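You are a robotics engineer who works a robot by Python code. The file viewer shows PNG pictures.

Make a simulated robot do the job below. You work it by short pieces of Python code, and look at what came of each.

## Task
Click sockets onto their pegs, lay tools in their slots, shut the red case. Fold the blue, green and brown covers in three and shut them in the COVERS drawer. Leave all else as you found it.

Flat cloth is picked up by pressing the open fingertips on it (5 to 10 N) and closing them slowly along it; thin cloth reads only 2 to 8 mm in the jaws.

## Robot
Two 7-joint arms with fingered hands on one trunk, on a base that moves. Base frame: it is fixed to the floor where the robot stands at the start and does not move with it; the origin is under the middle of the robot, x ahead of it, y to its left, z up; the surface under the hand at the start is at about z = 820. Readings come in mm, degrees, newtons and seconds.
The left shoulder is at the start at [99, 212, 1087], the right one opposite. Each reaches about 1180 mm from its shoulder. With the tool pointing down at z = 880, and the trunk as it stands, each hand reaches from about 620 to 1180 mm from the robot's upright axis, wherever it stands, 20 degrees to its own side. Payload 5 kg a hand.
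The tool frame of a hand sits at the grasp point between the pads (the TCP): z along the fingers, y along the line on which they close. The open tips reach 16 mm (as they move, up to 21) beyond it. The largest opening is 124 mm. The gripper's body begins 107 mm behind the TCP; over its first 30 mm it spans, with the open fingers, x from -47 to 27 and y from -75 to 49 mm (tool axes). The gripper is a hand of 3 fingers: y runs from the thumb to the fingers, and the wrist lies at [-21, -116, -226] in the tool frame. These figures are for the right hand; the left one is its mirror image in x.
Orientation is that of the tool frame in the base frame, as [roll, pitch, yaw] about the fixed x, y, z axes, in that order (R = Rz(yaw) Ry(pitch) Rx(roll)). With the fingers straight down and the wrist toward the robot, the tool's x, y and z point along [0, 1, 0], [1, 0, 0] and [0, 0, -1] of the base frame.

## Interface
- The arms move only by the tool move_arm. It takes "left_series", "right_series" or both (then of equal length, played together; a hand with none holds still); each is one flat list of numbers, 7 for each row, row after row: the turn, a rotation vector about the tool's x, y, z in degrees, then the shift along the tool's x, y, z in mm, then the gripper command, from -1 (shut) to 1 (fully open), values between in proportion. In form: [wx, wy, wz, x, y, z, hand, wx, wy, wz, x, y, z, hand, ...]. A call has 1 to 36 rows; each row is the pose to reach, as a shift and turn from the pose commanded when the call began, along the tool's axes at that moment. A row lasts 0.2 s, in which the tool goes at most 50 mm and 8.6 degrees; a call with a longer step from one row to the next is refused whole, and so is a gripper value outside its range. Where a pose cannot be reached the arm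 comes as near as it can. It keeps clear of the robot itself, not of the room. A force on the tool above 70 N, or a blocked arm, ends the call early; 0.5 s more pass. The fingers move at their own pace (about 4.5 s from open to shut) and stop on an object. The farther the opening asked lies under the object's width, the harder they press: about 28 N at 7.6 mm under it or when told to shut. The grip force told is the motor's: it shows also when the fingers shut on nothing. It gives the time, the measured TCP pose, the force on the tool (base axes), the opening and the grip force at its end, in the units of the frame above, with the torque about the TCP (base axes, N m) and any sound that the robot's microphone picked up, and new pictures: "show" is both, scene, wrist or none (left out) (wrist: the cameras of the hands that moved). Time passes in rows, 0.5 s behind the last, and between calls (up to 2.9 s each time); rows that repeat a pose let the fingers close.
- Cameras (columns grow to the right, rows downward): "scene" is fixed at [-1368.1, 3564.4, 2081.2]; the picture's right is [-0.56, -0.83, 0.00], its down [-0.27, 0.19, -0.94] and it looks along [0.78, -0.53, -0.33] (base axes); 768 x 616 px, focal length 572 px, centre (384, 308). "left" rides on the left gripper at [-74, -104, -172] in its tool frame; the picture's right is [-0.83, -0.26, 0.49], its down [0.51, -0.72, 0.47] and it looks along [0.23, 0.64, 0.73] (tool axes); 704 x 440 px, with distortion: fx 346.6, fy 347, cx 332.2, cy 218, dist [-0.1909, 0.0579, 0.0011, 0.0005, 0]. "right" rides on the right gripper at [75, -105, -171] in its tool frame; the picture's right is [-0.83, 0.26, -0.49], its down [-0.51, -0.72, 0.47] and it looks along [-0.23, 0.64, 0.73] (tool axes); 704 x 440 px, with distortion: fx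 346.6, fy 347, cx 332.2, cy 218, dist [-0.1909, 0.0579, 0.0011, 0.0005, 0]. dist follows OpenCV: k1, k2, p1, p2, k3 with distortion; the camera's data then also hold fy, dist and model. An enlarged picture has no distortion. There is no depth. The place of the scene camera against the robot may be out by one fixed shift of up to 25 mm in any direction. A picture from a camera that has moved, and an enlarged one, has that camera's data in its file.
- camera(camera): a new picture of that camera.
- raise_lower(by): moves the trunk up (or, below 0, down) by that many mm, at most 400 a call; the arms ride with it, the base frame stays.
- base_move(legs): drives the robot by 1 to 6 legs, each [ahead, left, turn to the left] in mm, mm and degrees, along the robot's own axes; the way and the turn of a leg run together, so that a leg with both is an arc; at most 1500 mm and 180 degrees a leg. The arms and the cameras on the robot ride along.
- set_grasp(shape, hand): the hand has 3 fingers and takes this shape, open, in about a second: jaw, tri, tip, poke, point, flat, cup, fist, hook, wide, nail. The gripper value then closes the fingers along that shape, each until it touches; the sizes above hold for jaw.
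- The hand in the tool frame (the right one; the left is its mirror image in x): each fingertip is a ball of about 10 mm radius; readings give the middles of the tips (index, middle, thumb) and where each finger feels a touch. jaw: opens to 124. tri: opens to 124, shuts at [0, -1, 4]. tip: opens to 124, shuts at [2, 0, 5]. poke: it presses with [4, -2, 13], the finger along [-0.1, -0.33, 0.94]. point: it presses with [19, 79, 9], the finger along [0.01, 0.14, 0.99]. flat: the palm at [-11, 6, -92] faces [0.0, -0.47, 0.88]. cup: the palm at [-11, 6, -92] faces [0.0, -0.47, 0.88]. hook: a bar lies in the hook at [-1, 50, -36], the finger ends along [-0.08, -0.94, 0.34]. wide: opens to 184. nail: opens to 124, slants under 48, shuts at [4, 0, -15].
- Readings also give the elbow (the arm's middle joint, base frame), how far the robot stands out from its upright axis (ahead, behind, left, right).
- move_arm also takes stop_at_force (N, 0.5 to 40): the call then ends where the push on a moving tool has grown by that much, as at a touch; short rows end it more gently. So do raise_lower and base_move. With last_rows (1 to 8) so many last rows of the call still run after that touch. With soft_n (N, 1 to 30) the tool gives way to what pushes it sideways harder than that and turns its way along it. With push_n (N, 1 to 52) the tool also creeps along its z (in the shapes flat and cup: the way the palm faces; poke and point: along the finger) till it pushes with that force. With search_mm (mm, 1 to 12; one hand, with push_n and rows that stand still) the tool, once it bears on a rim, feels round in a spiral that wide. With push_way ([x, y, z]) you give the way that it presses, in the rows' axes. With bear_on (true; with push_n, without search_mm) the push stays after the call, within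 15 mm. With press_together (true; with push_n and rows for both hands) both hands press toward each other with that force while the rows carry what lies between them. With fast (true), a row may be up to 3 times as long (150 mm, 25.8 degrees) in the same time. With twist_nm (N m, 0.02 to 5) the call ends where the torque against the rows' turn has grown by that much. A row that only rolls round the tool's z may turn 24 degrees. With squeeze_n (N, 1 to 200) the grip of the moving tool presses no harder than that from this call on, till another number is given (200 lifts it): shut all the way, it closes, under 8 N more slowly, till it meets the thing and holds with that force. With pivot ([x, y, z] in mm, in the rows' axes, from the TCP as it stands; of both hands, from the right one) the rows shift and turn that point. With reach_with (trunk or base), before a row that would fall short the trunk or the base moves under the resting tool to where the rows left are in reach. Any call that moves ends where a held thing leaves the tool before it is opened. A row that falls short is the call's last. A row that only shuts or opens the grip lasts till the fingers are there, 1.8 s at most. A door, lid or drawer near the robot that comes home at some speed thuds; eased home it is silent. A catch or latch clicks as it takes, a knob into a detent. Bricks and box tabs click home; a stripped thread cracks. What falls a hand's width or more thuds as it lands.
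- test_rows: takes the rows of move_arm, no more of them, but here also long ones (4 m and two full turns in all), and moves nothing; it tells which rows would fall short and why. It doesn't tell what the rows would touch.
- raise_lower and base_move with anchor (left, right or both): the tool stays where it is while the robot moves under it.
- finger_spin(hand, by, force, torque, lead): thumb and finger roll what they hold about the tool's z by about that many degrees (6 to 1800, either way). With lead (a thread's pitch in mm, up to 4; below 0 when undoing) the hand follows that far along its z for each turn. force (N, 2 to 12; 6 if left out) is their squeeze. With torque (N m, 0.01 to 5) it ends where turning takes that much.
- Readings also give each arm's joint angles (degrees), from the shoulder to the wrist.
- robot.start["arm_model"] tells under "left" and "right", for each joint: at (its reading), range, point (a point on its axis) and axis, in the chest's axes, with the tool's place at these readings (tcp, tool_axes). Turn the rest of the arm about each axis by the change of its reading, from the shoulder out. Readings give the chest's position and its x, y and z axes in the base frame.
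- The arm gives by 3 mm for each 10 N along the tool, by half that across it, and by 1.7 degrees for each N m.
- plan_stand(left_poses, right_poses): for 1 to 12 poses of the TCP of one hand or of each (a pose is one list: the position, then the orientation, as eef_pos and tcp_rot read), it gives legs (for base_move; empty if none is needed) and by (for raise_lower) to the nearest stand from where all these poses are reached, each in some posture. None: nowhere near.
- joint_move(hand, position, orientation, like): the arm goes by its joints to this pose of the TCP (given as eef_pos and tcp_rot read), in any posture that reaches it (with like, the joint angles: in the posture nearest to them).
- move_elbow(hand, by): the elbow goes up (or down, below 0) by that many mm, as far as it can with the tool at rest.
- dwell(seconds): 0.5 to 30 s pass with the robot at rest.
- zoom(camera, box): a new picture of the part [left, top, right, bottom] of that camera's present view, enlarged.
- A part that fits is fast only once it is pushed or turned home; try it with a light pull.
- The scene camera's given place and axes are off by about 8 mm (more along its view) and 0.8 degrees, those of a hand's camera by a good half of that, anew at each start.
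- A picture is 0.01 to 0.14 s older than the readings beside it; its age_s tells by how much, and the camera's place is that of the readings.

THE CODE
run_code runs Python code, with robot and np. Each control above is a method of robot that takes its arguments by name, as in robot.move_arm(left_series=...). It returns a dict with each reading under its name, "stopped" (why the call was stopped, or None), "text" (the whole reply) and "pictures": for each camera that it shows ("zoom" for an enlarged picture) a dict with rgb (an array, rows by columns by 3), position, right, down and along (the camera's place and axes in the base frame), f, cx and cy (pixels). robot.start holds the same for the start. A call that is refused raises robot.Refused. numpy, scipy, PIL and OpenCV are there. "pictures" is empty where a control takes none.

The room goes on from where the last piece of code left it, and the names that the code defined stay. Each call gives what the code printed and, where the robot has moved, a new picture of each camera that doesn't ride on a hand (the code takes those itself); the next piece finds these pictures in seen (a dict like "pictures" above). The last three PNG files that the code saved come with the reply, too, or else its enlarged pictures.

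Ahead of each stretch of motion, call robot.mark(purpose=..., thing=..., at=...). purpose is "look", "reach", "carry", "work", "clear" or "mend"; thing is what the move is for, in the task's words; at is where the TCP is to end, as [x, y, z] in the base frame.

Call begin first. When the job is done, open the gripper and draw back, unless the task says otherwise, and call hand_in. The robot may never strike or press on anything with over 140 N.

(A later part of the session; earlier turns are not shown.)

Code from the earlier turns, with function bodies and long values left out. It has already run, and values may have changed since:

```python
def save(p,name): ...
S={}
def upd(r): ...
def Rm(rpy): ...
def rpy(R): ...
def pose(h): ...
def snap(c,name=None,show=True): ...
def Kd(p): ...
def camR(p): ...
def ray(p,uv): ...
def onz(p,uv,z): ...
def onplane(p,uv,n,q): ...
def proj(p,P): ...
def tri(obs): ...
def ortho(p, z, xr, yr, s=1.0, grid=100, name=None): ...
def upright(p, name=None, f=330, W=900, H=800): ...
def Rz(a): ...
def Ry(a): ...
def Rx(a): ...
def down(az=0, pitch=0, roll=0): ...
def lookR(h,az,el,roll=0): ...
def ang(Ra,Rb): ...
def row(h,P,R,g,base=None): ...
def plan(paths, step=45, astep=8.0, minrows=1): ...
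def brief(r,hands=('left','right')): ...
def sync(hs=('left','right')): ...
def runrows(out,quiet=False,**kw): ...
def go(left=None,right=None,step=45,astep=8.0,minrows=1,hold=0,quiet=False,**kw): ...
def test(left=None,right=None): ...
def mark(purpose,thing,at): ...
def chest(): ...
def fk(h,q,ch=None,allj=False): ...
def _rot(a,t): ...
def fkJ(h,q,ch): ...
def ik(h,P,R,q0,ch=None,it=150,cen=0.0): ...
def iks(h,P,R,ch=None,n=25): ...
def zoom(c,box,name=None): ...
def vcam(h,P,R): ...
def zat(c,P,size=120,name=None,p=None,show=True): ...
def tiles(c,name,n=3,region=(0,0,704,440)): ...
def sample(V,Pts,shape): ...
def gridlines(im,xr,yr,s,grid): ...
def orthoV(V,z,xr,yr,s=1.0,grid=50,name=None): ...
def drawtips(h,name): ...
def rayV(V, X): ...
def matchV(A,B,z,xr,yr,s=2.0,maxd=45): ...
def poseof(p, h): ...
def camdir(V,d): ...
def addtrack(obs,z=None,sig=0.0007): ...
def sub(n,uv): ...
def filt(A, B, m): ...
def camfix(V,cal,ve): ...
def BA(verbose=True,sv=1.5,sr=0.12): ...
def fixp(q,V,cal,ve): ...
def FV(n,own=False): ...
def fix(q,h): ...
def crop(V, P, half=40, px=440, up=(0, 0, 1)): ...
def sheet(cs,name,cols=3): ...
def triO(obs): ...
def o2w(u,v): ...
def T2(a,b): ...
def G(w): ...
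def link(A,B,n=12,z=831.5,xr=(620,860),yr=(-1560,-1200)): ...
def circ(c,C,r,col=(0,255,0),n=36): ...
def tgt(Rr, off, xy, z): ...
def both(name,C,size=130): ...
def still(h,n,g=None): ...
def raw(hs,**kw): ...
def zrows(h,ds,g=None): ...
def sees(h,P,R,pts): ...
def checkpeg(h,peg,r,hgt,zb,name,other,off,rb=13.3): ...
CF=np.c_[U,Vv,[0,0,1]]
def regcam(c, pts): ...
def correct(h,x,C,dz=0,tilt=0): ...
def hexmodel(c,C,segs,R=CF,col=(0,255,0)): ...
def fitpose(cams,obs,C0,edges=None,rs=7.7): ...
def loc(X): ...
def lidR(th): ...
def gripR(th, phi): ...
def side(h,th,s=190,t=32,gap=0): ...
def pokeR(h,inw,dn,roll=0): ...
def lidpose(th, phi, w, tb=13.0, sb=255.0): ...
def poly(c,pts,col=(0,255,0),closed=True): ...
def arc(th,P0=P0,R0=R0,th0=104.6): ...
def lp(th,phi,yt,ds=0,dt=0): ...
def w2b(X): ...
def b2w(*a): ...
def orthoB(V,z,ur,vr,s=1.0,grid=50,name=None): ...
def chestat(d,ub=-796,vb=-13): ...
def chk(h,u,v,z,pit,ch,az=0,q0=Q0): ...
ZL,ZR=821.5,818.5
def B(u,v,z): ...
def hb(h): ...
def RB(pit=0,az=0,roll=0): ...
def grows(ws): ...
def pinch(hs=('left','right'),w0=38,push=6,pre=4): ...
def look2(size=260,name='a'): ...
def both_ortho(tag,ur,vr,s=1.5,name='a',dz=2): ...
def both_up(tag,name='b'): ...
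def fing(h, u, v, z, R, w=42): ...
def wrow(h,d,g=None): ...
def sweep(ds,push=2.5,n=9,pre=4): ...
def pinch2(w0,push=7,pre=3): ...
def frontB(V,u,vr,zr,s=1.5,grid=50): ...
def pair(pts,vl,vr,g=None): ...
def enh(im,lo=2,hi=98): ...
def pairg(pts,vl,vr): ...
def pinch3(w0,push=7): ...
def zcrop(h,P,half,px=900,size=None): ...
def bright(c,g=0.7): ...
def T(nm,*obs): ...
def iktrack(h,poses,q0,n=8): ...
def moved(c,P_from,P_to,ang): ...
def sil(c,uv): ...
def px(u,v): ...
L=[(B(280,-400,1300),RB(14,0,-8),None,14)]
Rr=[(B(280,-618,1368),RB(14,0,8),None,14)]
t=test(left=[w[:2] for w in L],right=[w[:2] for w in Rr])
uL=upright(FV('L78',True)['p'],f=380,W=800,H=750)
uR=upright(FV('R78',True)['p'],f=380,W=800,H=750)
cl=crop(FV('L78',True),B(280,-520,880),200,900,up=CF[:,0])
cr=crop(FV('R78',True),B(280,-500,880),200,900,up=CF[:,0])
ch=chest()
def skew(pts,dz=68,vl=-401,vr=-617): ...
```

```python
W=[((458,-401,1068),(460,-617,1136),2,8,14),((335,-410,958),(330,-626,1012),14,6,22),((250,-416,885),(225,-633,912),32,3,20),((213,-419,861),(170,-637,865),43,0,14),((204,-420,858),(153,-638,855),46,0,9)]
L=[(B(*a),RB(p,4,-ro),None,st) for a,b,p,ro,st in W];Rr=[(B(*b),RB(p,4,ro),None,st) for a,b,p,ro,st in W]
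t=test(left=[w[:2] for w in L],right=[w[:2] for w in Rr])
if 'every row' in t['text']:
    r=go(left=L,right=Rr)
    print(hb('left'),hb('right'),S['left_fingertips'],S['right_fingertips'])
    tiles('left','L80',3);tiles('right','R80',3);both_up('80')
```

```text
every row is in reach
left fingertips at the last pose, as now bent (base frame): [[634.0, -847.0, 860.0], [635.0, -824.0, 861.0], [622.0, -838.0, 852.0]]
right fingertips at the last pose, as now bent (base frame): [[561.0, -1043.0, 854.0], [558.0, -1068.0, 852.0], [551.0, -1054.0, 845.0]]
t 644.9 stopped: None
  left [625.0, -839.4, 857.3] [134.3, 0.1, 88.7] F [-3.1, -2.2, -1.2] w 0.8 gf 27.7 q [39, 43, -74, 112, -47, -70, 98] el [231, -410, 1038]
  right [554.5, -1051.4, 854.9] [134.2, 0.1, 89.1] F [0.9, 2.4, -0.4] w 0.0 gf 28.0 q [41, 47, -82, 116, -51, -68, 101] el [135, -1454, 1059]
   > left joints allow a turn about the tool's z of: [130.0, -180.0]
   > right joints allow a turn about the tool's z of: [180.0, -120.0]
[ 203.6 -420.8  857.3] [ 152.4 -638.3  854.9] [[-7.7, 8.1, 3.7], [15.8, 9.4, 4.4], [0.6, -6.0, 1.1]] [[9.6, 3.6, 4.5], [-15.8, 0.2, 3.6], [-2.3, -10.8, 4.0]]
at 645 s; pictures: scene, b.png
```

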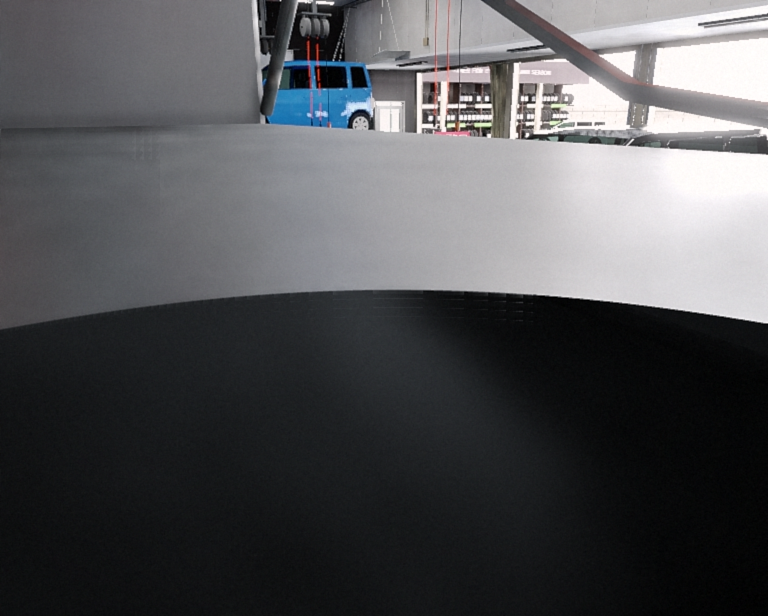

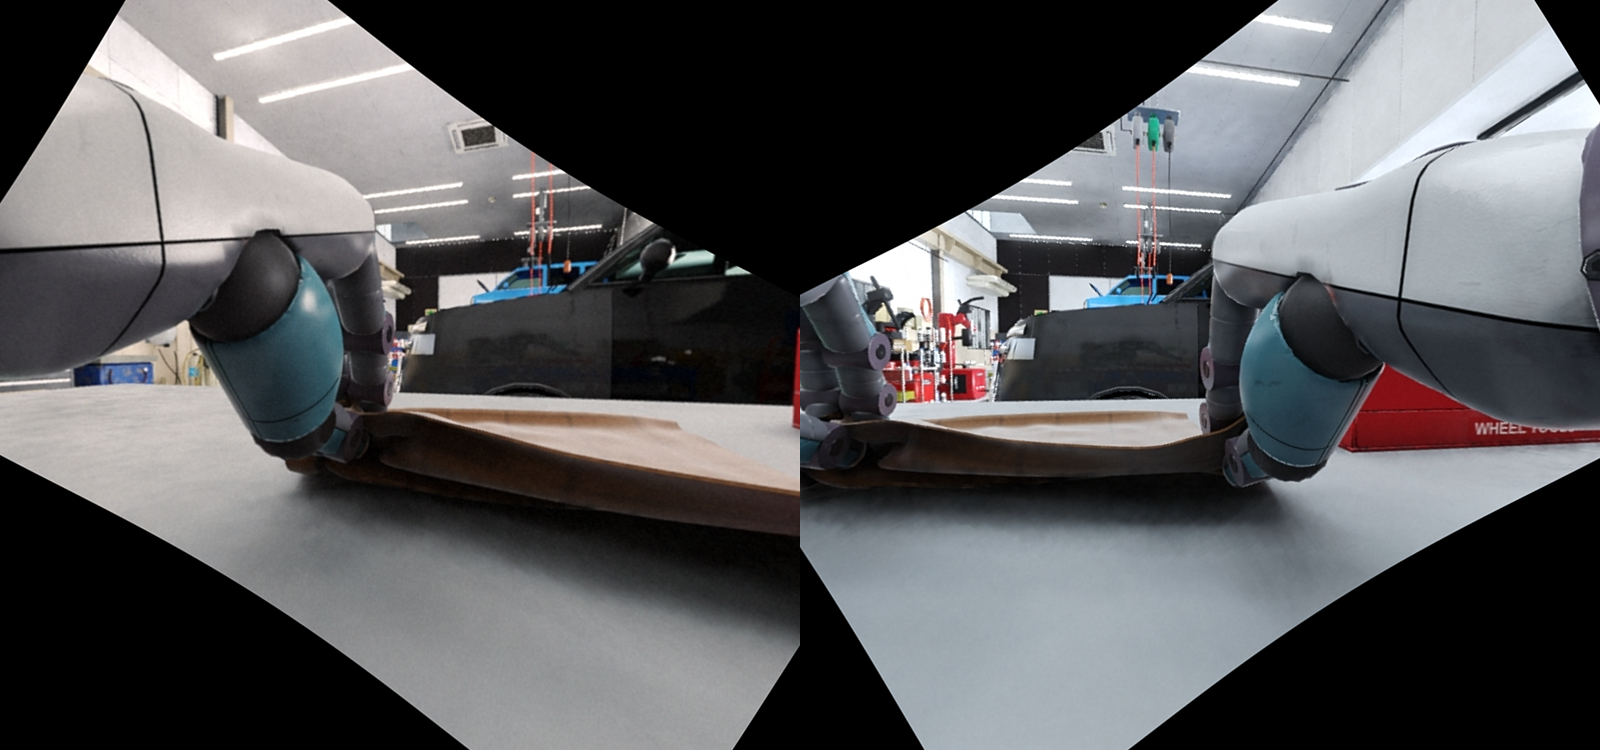

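```python
mark('clear','brown cover',B(170,-635,960))
W=[((203,-421,860),(152,-638,857),46,16,1.2),((197,-421,863),(147,-638,860),46,32,2),((150,-422,866),(100,-640,864),46,38,10),((115,-422,885),(75,-640,885),38,44,14),((130,-415,965),(130,-632,962),4,56,22)]
L=[(B(*a),RB(p,4),G(w),st) for a,b,p,w,st in W];Rr=[(B(*b),RB(p,4),G(w),st) for a,b,p,w,st in W]
t=test(left=[w[:2] for w in L],right=[w[:2] for w in Rr])
if 'every row' in t['text']:
    r=go(left=L,right=Rr)
    print(hb('left'),hb('right'))
    both_ortho('81',(70,520),(-730,-300),1.9,'a',dz=4);both_up('81')
```

```text
every row is in reach
left fingertips at the last pose, as now bent (base frame): [[560.0, -835.0, 960.0], [561.0, -812.0, 960.0], [546.0, -826.0, 962.0]]
right fingertips at the last pose, as now bent (base frame): [[536.0, -1035.0, 957.0], [533.0, -1060.0, 958.0], [523.0, -1046.0, 958.0]]
t 650.2 stopped: None
  left [551.9, -827.4, 963.7] [175.8, 0.1, 88.7] F [-1.1, -0.5, -1.2] w 54.1 gf 0.1 q [52, 48, -62, 131, 20, -89, 72] el [291, -384, 1113]
  right [533.0, -1043.6, 962.3] [176.1, 0.2, 89.1] F [0.1, 0.3, -0.7] w 55.3 gf 0.1 q [60, 47, -71, 130, 23, -84, 71] el [225, -1467, 1142]
   > left joints allow a turn about the tool's z of: [260.0, -30.0]
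   > right joints allow a turn about the tool's z of: [40.0, -250.0]
[ 129.7 -415.4  963.7] [ 130.3 -632.5  962.3]
at 650 s; pictures: scene, a.png, b.png
```

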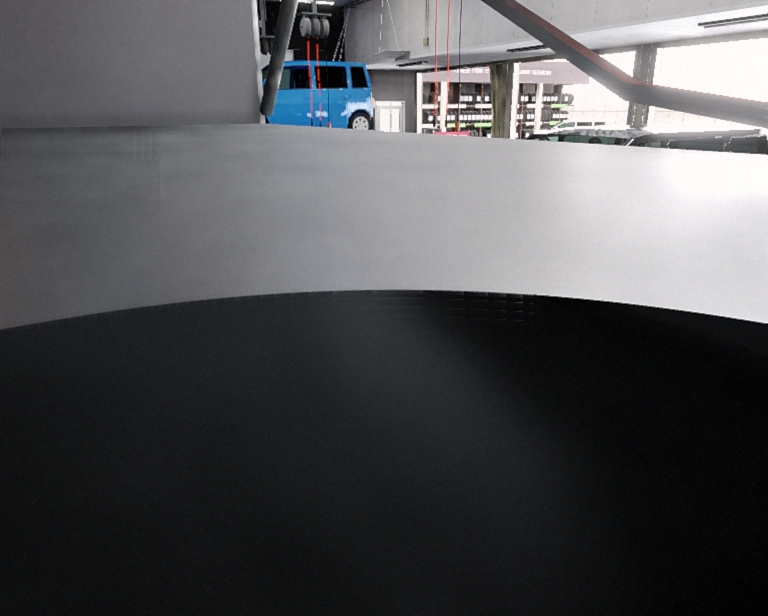

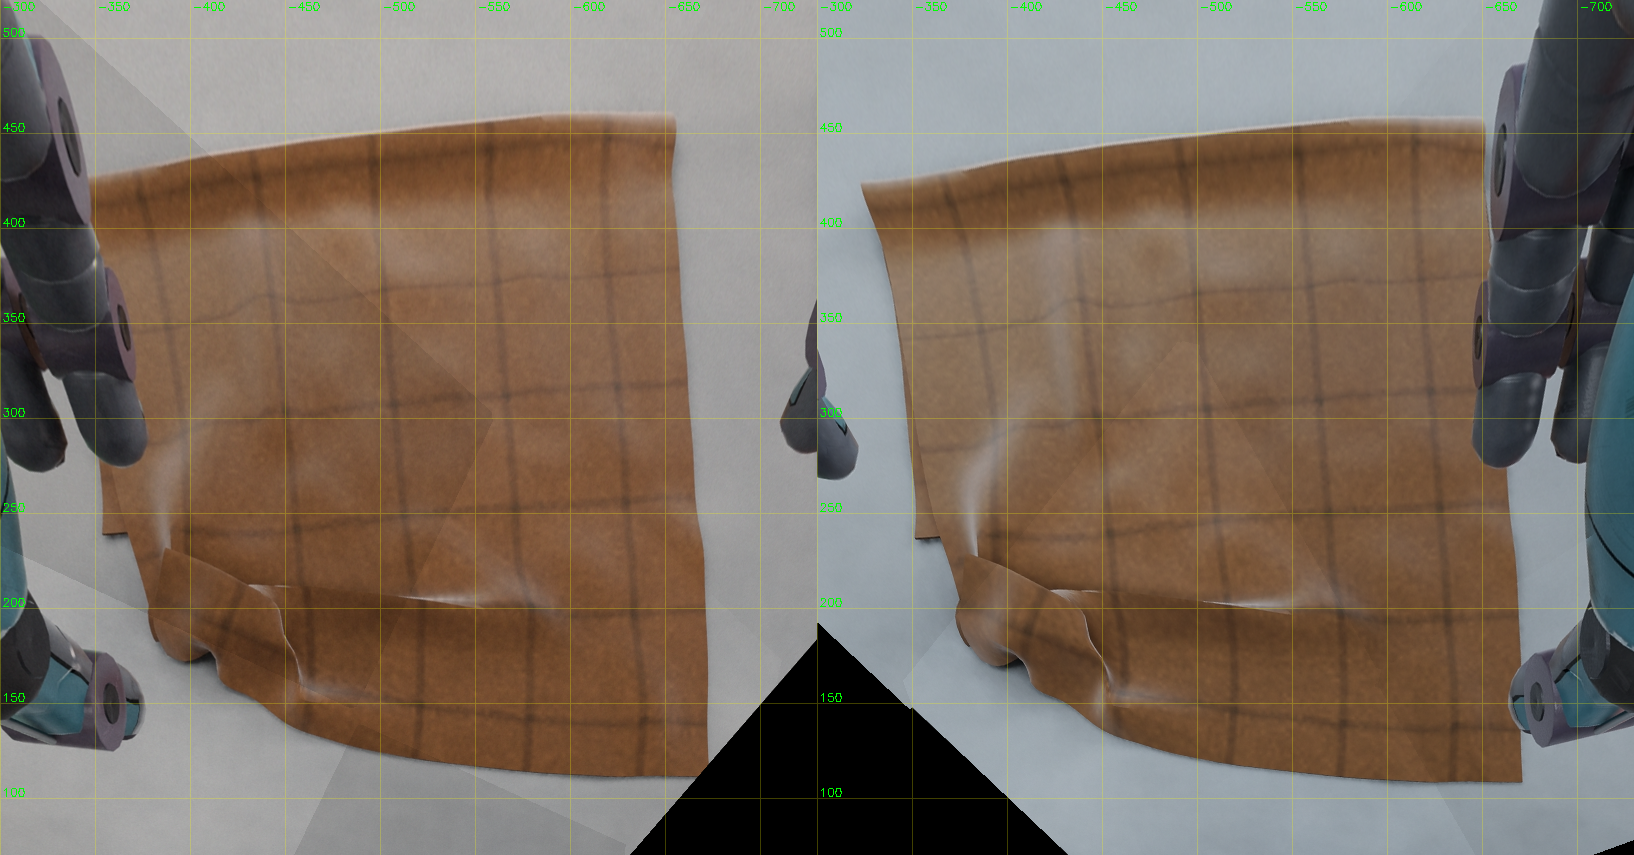

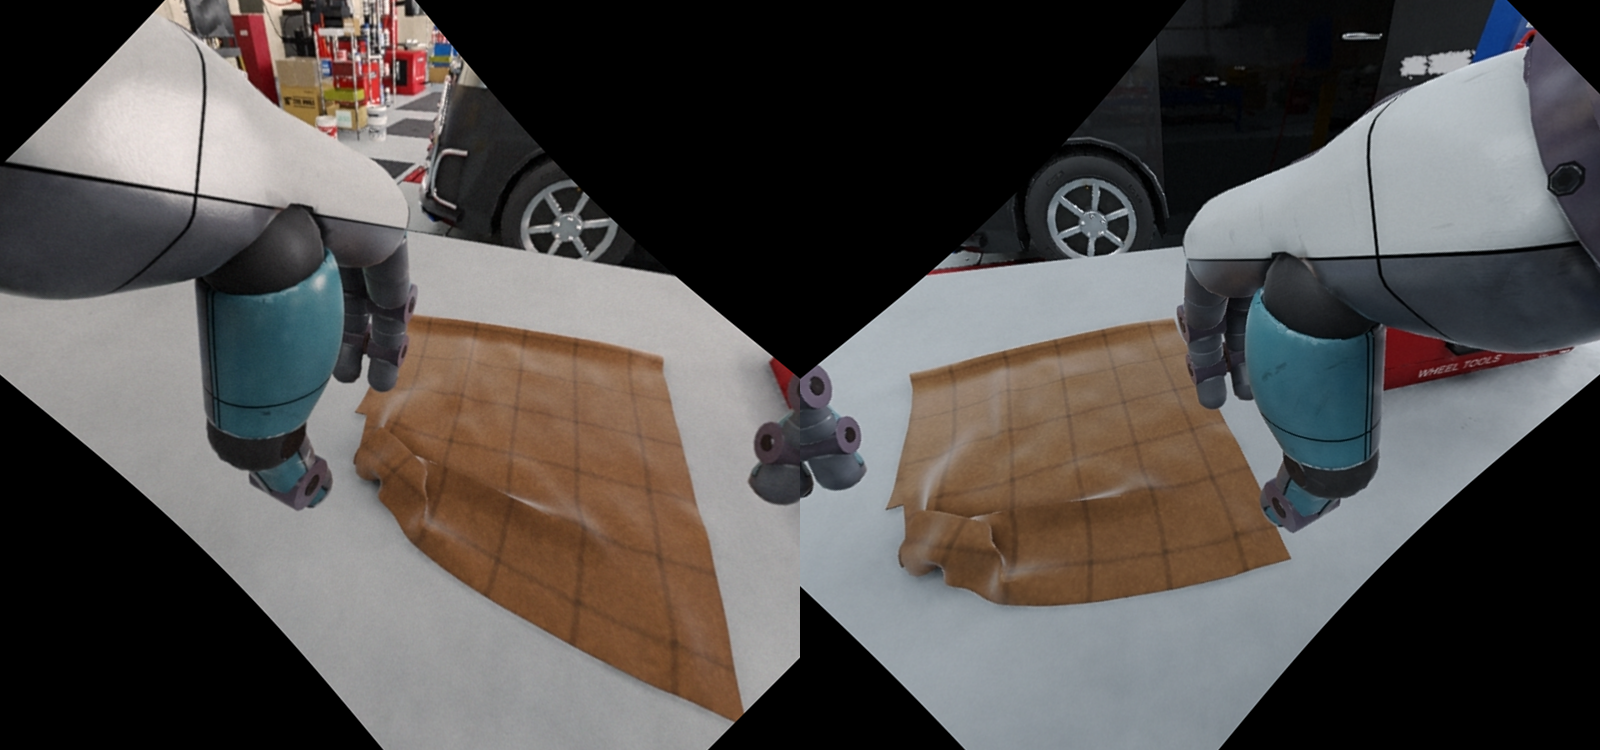

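```python
uL=upright(FV('L81',True)['p'],f=380,W=800,H=750);uR=upright(FV('R81',True)['p'],f=380,W=800,H=750)
T('corner tip',(uL,(383,424)),(uR,(131,508)))
Ra=RB(0,5)
mark('reach','brown cover',B(284,-628,ZR+14))
r=go(left=[(B(225,-395,915),RB(1,5),G(48),30),(B(268,-387,ZL+50),Ra,G(46),20)],right=[(B(235,-630,912),RB(1,5),G(54),30),(B(284,-628,ZR+50),Ra,G(54),20)])
print(hb('left'),hb('right'),S['left_fingertips'])
both_ortho('82',(150,480),(-730,-300),1.9,'a',dz=5)
```

```text
corner tip [ 229.2 -389.9  827.8] [4.1, 4.1]
t 652.3 stopped: None
  left [692.3, -812.0, 871.0] [179.8, 0.1, 89.8] F [-0.9, -0.5, -1.1] w 44.6 gf 0.0 q [54, 41, -62, 104, 24, -73, 63] el [320, -428, 1098]
  right [687.0, -1052.8, 868.5] [180.0, 0.2, 90.0] F [-0.1, 0.6, -0.9] w 55.3 gf 0.0 q [63, 37, -72, 100, 28, -68, 60] el [280, -1406, 1124]
   > left joints allow a turn about the tool's z of: [220.0, -110.0]
   > right joints allow a turn about the tool's z of: [120.0, -210.0]
[ 268.2 -387.5  871. ] [ 284.5 -627.8  868.5] [[-8.8, 32.2, 5.2], [15.3, 31.4, 4.9], [-0.1, -34.0, 4.4]]
at 652 s; pictures: scene, a.png
```

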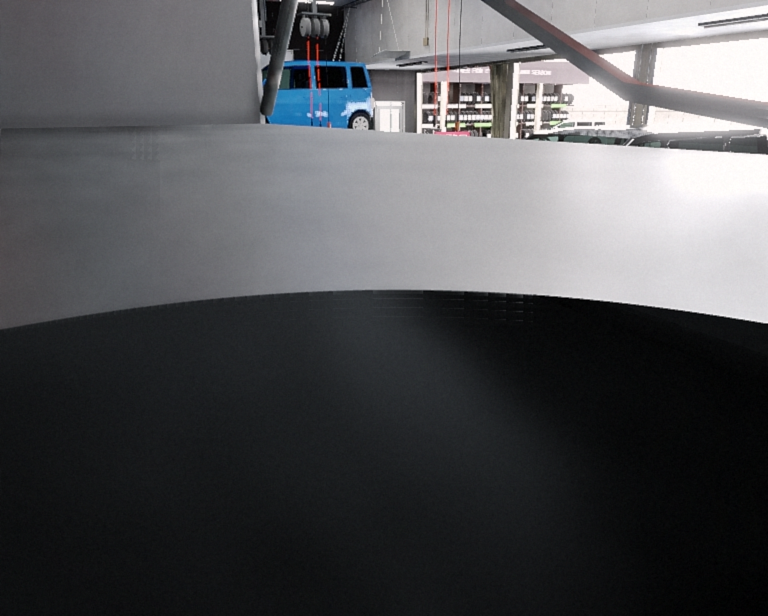

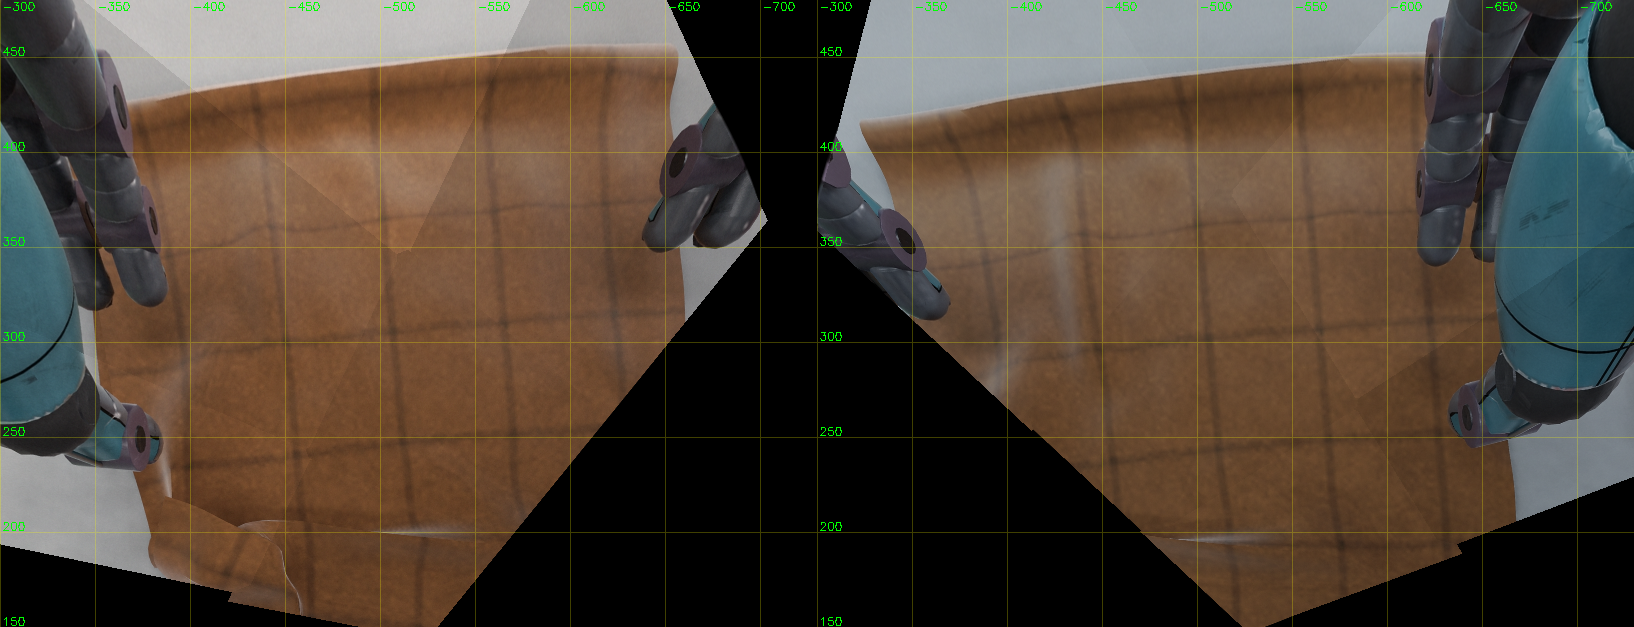

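```python
r=go(left=[(B(265,-387,ZL+24),Ra,G(49),13)],right=[(B(281,-628,ZR+24),Ra,G(54),13)])
r=pinch3({'left':49,'right':54})
tiles('left','L83',3);tiles('right','R83',3);both_up('83');look2(300,'a')
```

```text
t 653.4 stopped: None
  left [689.7, -811.2, 844.5] [179.7, 0.1, 89.8] F [-0.9, -0.4, -1.2] w 46.9 gf 0.1 q [52, 41, -62, 103, 22, -71, 63] el [313, -430, 1088]
  right [683.7, -1052.6, 842.4] [179.9, 0.2, 90.0] F [-0.5, 0.1, -0.9] w 55.3 gf 0.0 q [61, 37, -73, 98, 26, -65, 61] el [276, -1403, 1116]
   > left joints allow a turn about the tool's z of: [220.0, -110.0]
   > right joints allow a turn about the tool's z of: [120.0, -210.0]
t 654.6 stopped: None
  left [689.5, -811.3, 837.9] [179.4, 0.1, 89.8] F [0.2, -0.1, 8.8] w 47.7 gf 0.0 q [52, 40, -62, 102, 21, -70, 63] el [311, -432, 1085]
  right [683.4, -1053.0, 835.0] [179.5, 0.2, 90.0] F [0.6, -0.2, 6.2] w 55.5 gf 0.0 q [61, 37, -73, 98, 26, -65, 61] el [274, -1401, 1112]
   > left_mean force: [-0.32, -0.46, 2.67]
   > left_touch: [-, -, [-5.2, -40.1, 15.6]]
   > right_mean force: [-0.01, 0.12, 1.51]
   > left joints allow a turn about the tool's z of: [220.0, -70.0]
   > right joints allow a turn about the tool's z of: [80.0, -210.0]
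t 658.1 stopped: None
  left [688.6, -811.9, 839.3] [179.6, 0.2, 89.8] F [-0.9, -1.7, 6.6] w 0.0 gf 27.7 q [52, 40, -62, 102, 22, -71, 63] el [312, -432, 1085]
  right [683.5, -1051.5, 834.8] [179.9, -0.1, 90.0] F [-0.7, 2.9, 6.1] w 0.0 gf 28.0 q [61, 37, -73, 98, 26, -64, 61] el [275, -1401, 1111]
   > left_mean force: [-1.07, -0.87, 5.82]
   > right_mean force: [-1.09, 1.78, 5.68]
   > left joints allow a turn about the tool's z of: [220.0, -70.0]
   > right joints allow a turn about the tool's z of: [80.0, -210.0]
left [ 264.5 -387.7  839.3] [[-8.4, 4.9, 5.1], [13.8, 7.3, 3.7], [-0.2, -12.4, 4.2]]
right [ 280.9 -626.8  834.8] [[15.9, 0.6, 3.5], [-16.4, 3.9, 3.3], [-1.6, -14.8, 3.2]]
at 659 s; pictures: scene, b.png, a.png
```

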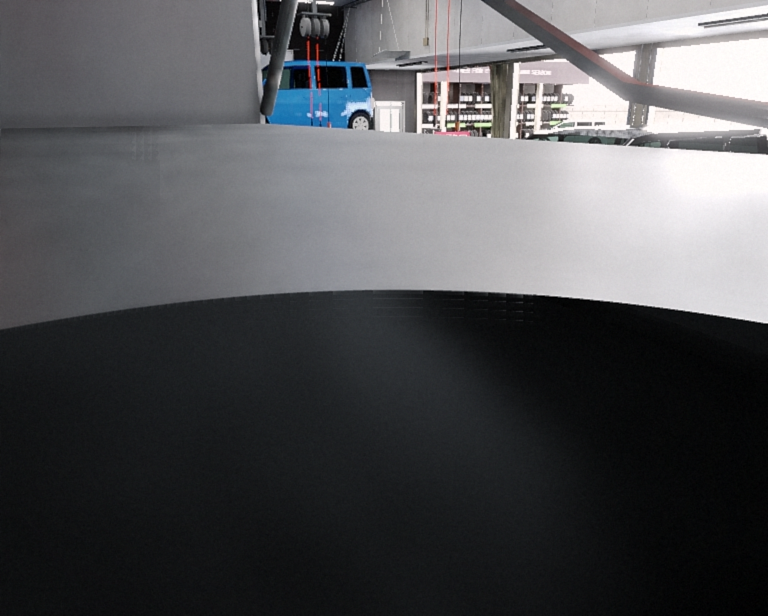

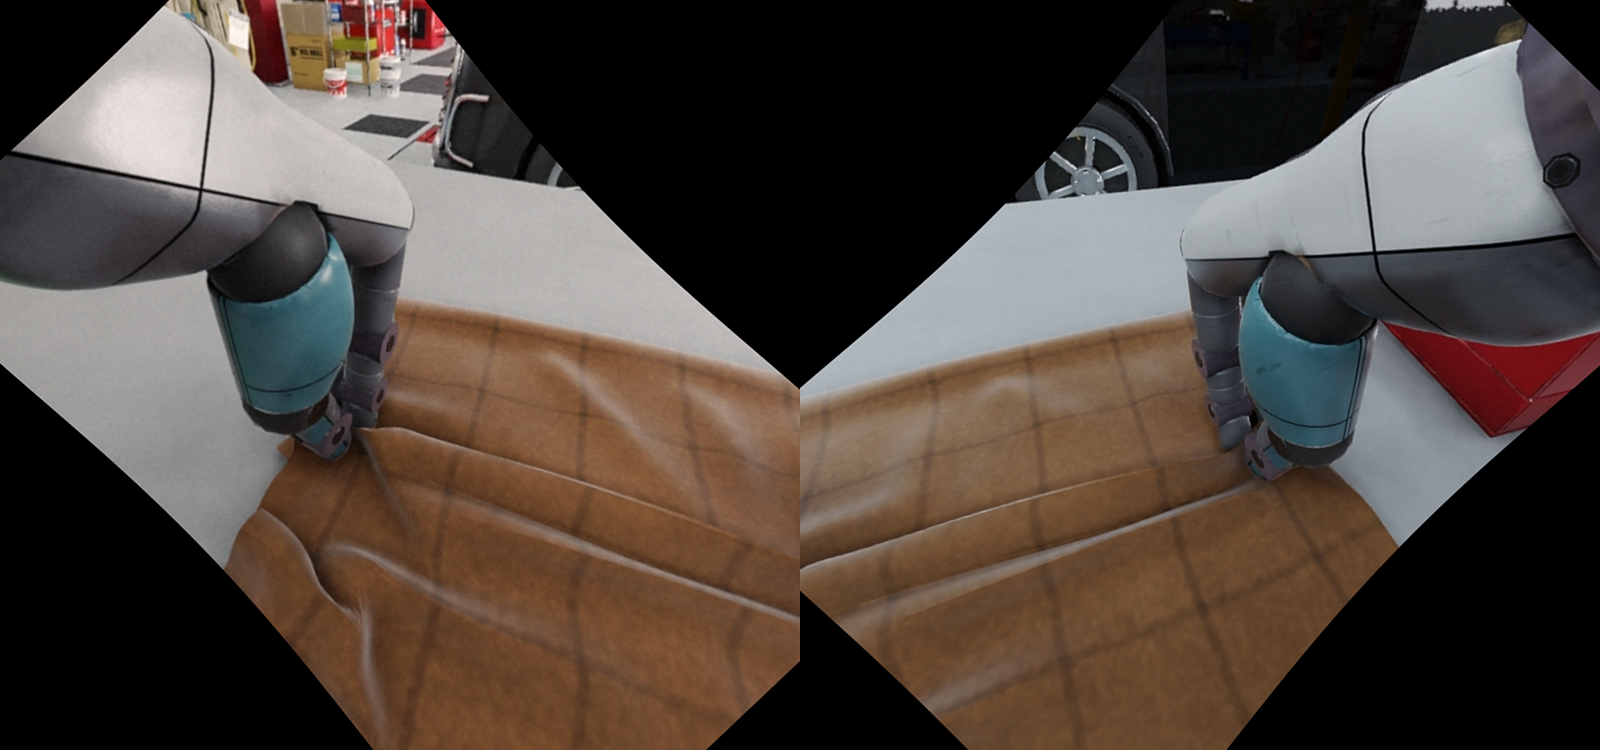

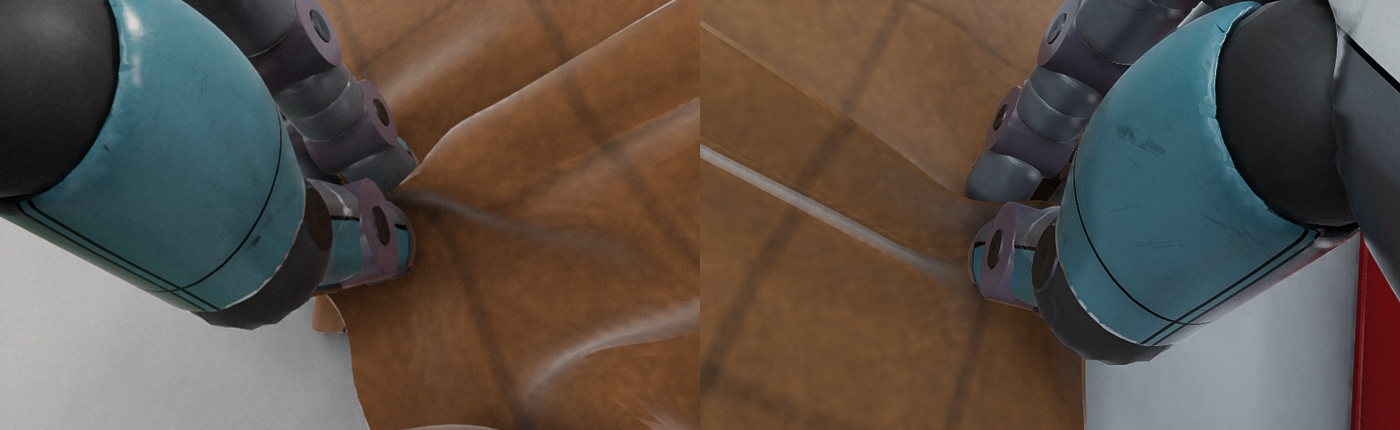

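```python
mark('carry','brown cover',B(-141,-120,700))
r=go(left=[(B(265,-388,864),Ra,None,10),(B(268,-388,950),RB(0,3),None,20),(B(272,-388,1050),RB(0,0),None,22)],
     right=[(B(281,-627,861),Ra,None,10),(B(277,-627,947),RB(0,3),None,20),(B(272,-628,1047),RB(0,0),None,22)],hold=1)
for h in('left','right'): print(h,hb(h),S[h+'_fingertips'])
tiles('left','L84',3);tiles('right','R84',3);both_up('84')
sheet([frontB('L84',262,(-720,-310),(800,1100),2),frontB('R84',262,(-720,-310),(800,1100),2)],'a',2)
```

```text
t 662.2 stopped: None
  left [698.0, -813.0, 1046.2] [-179.8, 0.2, 85.2] F [-1.2, -4.0, -1.6] w 0.0 gf 28.0 q [65, 43, -56, 112, 38, -85, 55] el [359, -416, 1163]
  right [675.7, -1052.5, 1044.6] [179.9, 0.0, 84.8] F [0.1, 3.8, -1.3] w 0.0 gf 28.1 q [72, 39, -65, 110, 38, -86, 62] el [309, -1420, 1186]
   > left joints allow a turn about the tool's z of: [220.0, -110.0]
   > right joints allow a turn about the tool's z of: [110.0, -220.0]
left [ 273.9 -388.  1046.2] [[-7.7, 4.5, 5.1], [13.8, 7.3, 3.7], [-0.2, -12.4, 4.2]]
right [ 273.2 -628.5 1044.6] [[8.2, 2.7, 5.2], [-17.1, 0.2, 4.7], [-1.0, -13.6, 4.2]]
at 663 s; pictures: scene, b.png, a.png
```

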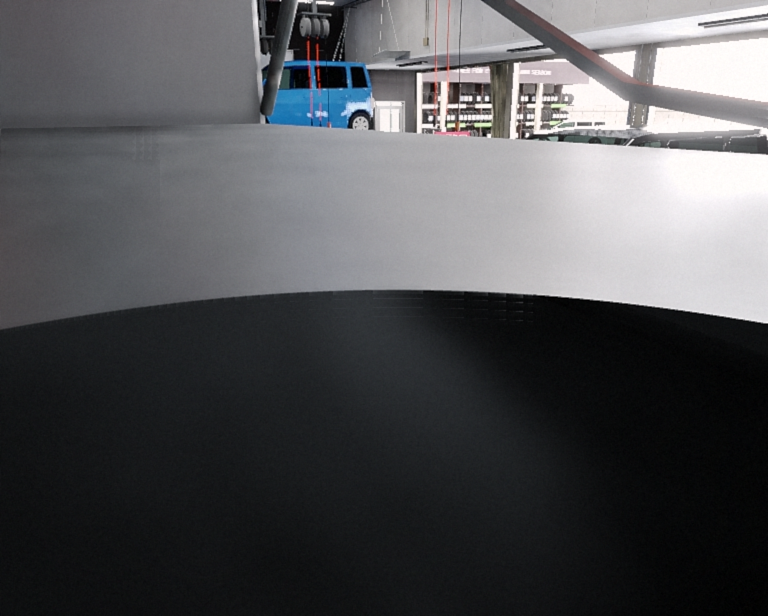

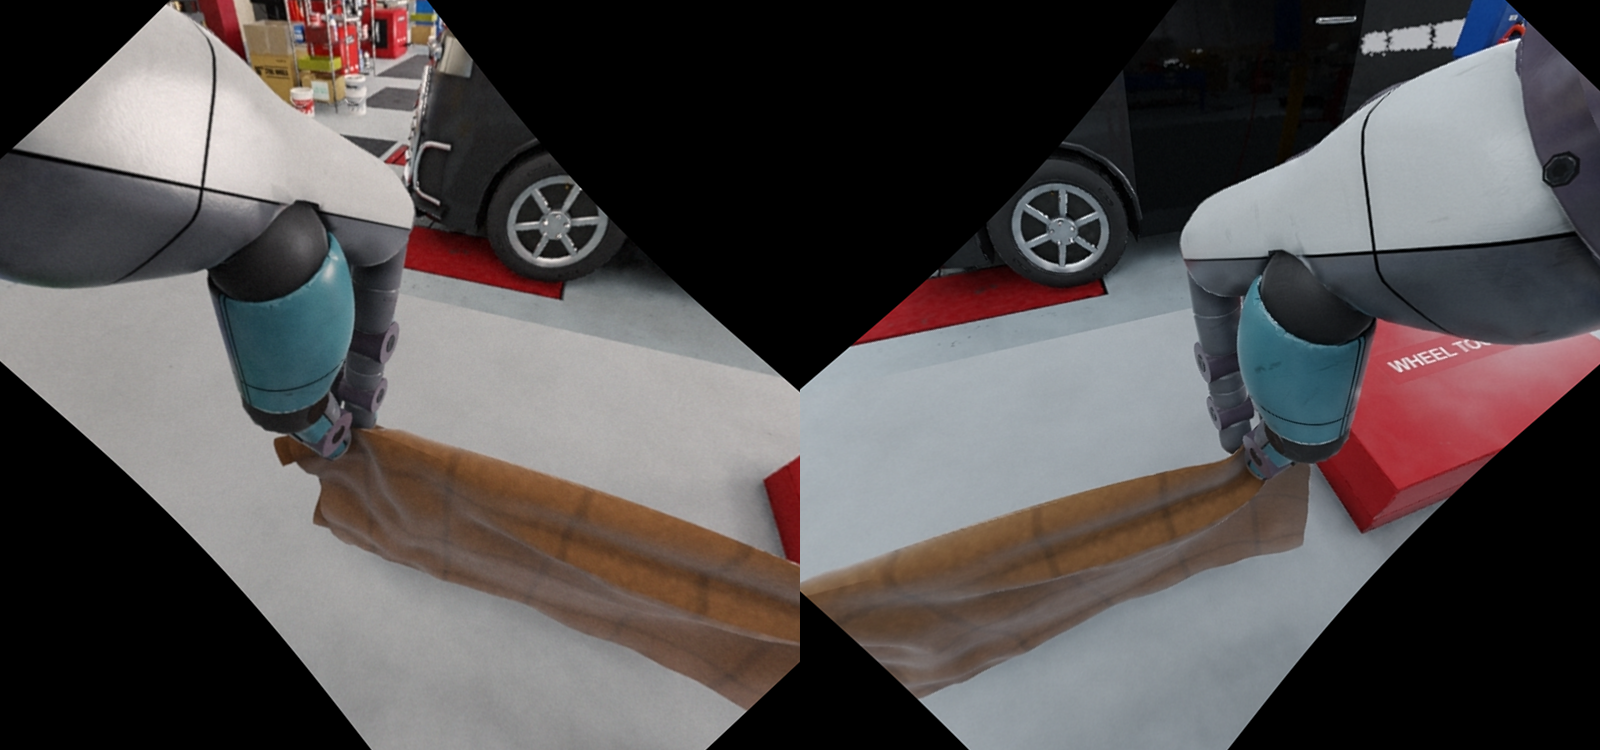

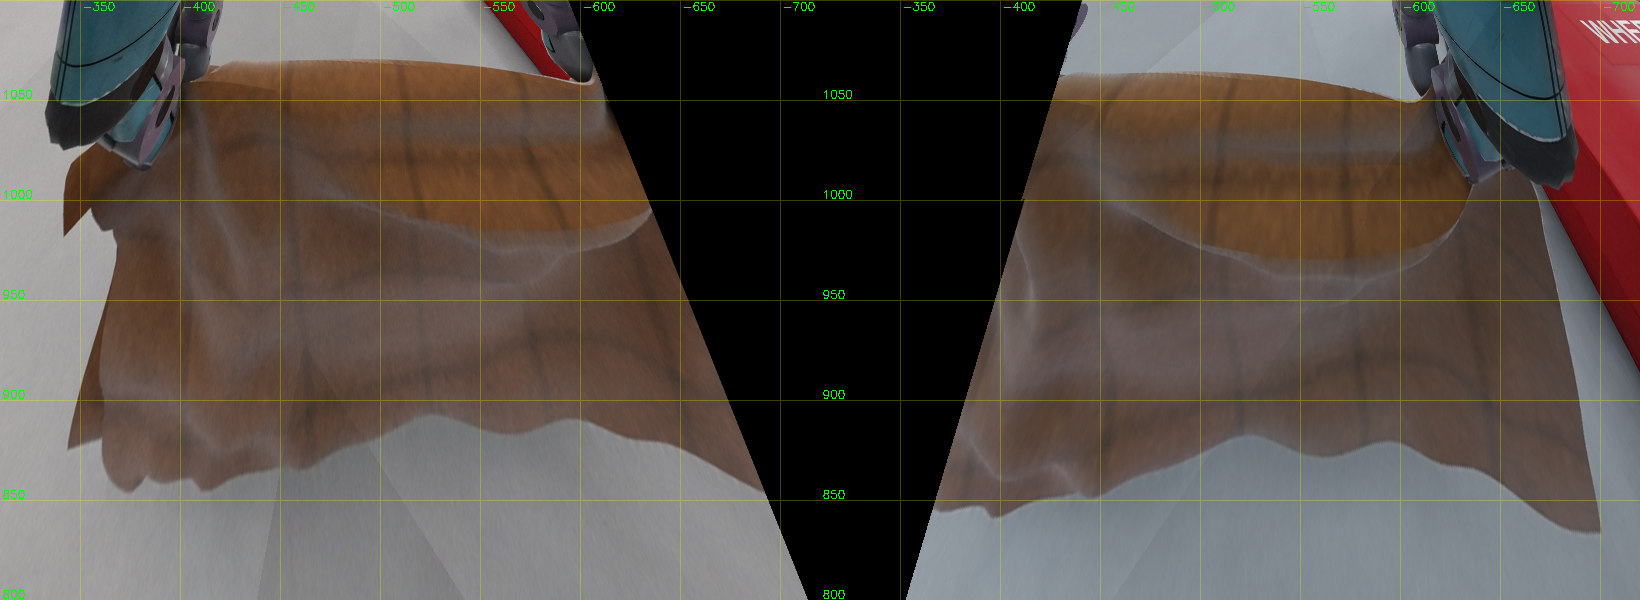

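```python
r=upd(robot.base_move(legs=[[-299,150,0]]));brief(r);sync()
print(hb('left'),hb('right'),w2b(np.array(S['robot x, y, heading'][:2])),S['robot x, y, heading'])
tiles('left','L85',3);tiles('right','R85',3);both_up('85')
```

```text
t 666.3 stopped: None
  left [419.9, -634.3, 1045.6] [-179.7, 0.3, 85.2] F [-1.5, -4.4, -1.5] w 0.0 gf 27.8 q [65, 43, -56, 112, 38, -85, 55] el [81, -237, 1163]
  right [397.3, -873.5, 1044.0] [180.0, 0.0, 84.8] F [0.2, 3.8, -1.2] w 0.0 gf 28.4 q [72, 39, -65, 110, 38, -86, 62] el [30, -1241, 1186]
[ -19.1 -235.  1045.6] [ -20.1 -475.2 1044. ] [-719.7 -390. ] [-291.8, -725.8, -5.1]
at 680 s; pictures: scene, b.png
```

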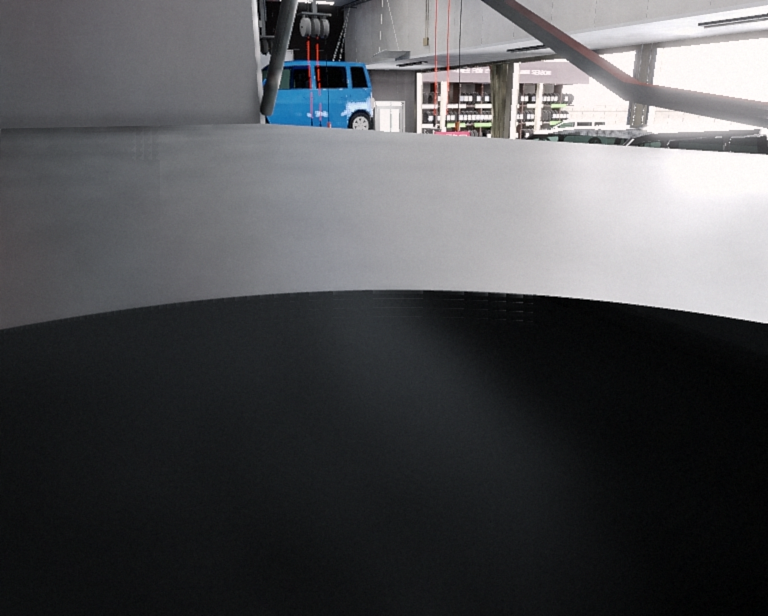

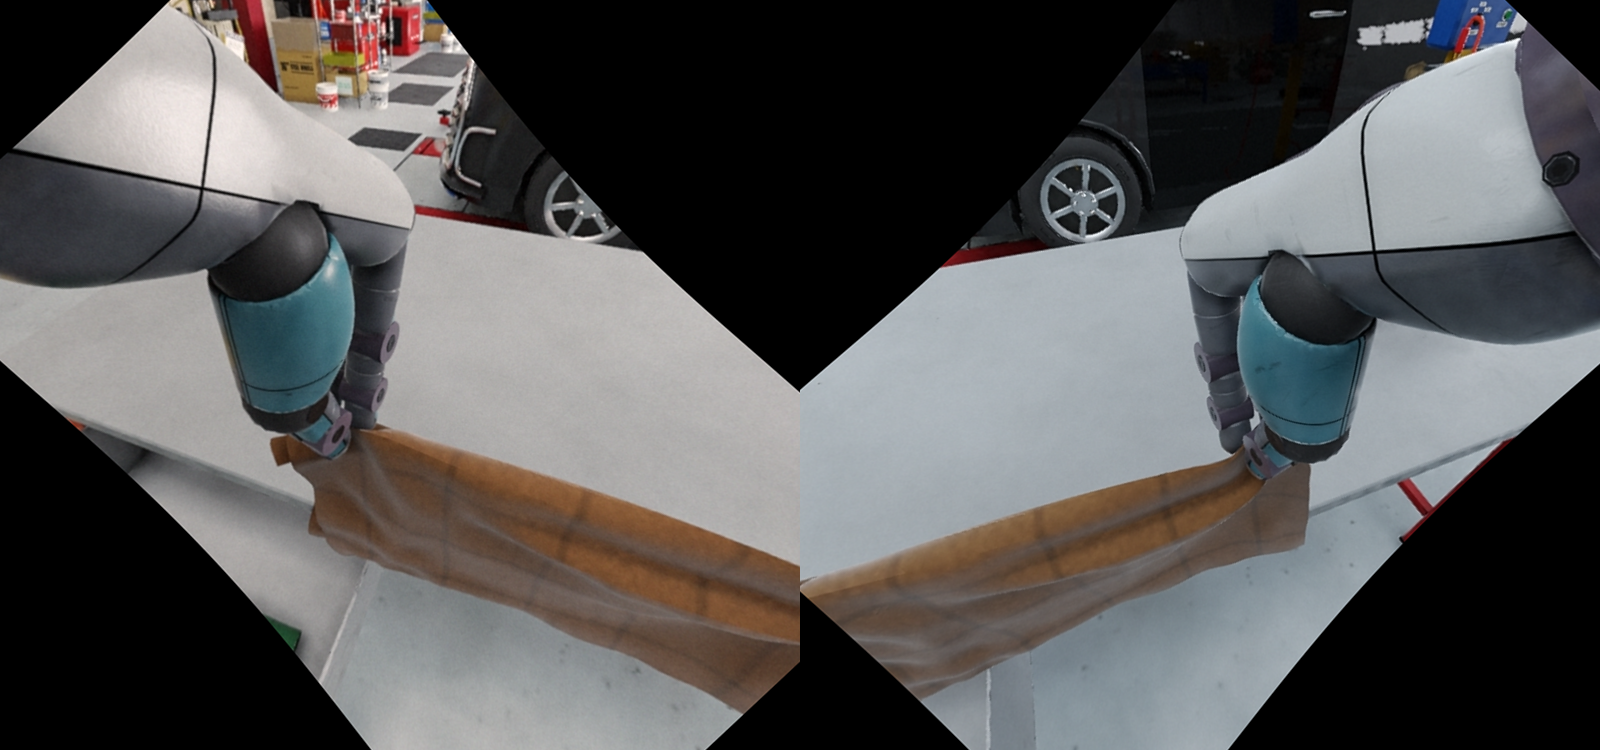

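```python
r=upd(robot.base_move(legs=[[-10,388,0]]));brief(r);sync()
print(hb('left'),hb('right'),w2b(np.array(S['robot x, y, heading'][:2])),S['robot x, y, heading'])
VL,VR=120,-118
r=go(left=[(B(-110,130,1010),RB(0),None,28),(B(-190,VL,950),RB(0),None,28)],right=[(B(-110,-108,1008),RB(0),None,28),(B(-190,VR,948),RB(0),None,28)],hold=1)
for h in('left','right'): print(h,hb(h),S[h+'_fingertips'])
tiles('left','L86',3);tiles('right','R86',3);both_up('86')
```

```text
t 688.5 stopped: None
  left [445.7, -242.5, 1045.4] [-179.7, 0.2, 85.1] F [-1.4, -3.1, -1.2] w 0.0 gf 27.9 q [65, 43, -56, 112, 38, -85, 55] el [107, 154, 1163]
  right [423.5, -480.7, 1044.3] [180.0, 0.0, 84.8] F [-0.1, 2.9, -1.0] w 0.0 gf 28.3 q [72, 39, -65, 110, 38, -86, 62] el [57, -848, 1186]
[ -28.6  157.6 1045.4] [ -29.3  -81.7 1044.3] [-730.7    5.4] [-267.3, -331.0, -5.3]
t 691.4 stopped: None
  left [282.2, -266.2, 949.7] [-179.7, 0.2, 85.1] F [-1.1, -1.7, -1.6] w 0.0 gf 28.3 q [51, 47, -61, 130, 24, -88, 69] el [39, 183, 1108]
  right [260.4, -502.6, 947.7] [-179.9, -0.1, 84.8] F [-0.1, 1.6, -0.8] w 0.0 gf 28.1 q [59, 50, -70, 130, 26, -85, 74] el [-49, -912, 1148]
   > left joints allow a turn about the tool's z of: [250.0, -80.0]
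   > right joints allow a turn about the tool's z of: [90.0, -250.0]
left [-189.3  119.3  949.7] [[-9.4, 5.0, 5.8], [14.1, 6.3, 3.8], [1.0, -12.6, 3.9]]
right [-189.8 -118.1  947.7] [[8.2, 2.7, 5.2], [-17.1, 0.2, 4.7], [-1.0, -13.6, 4.2]]
at 705 s; pictures: scene, b.png
```

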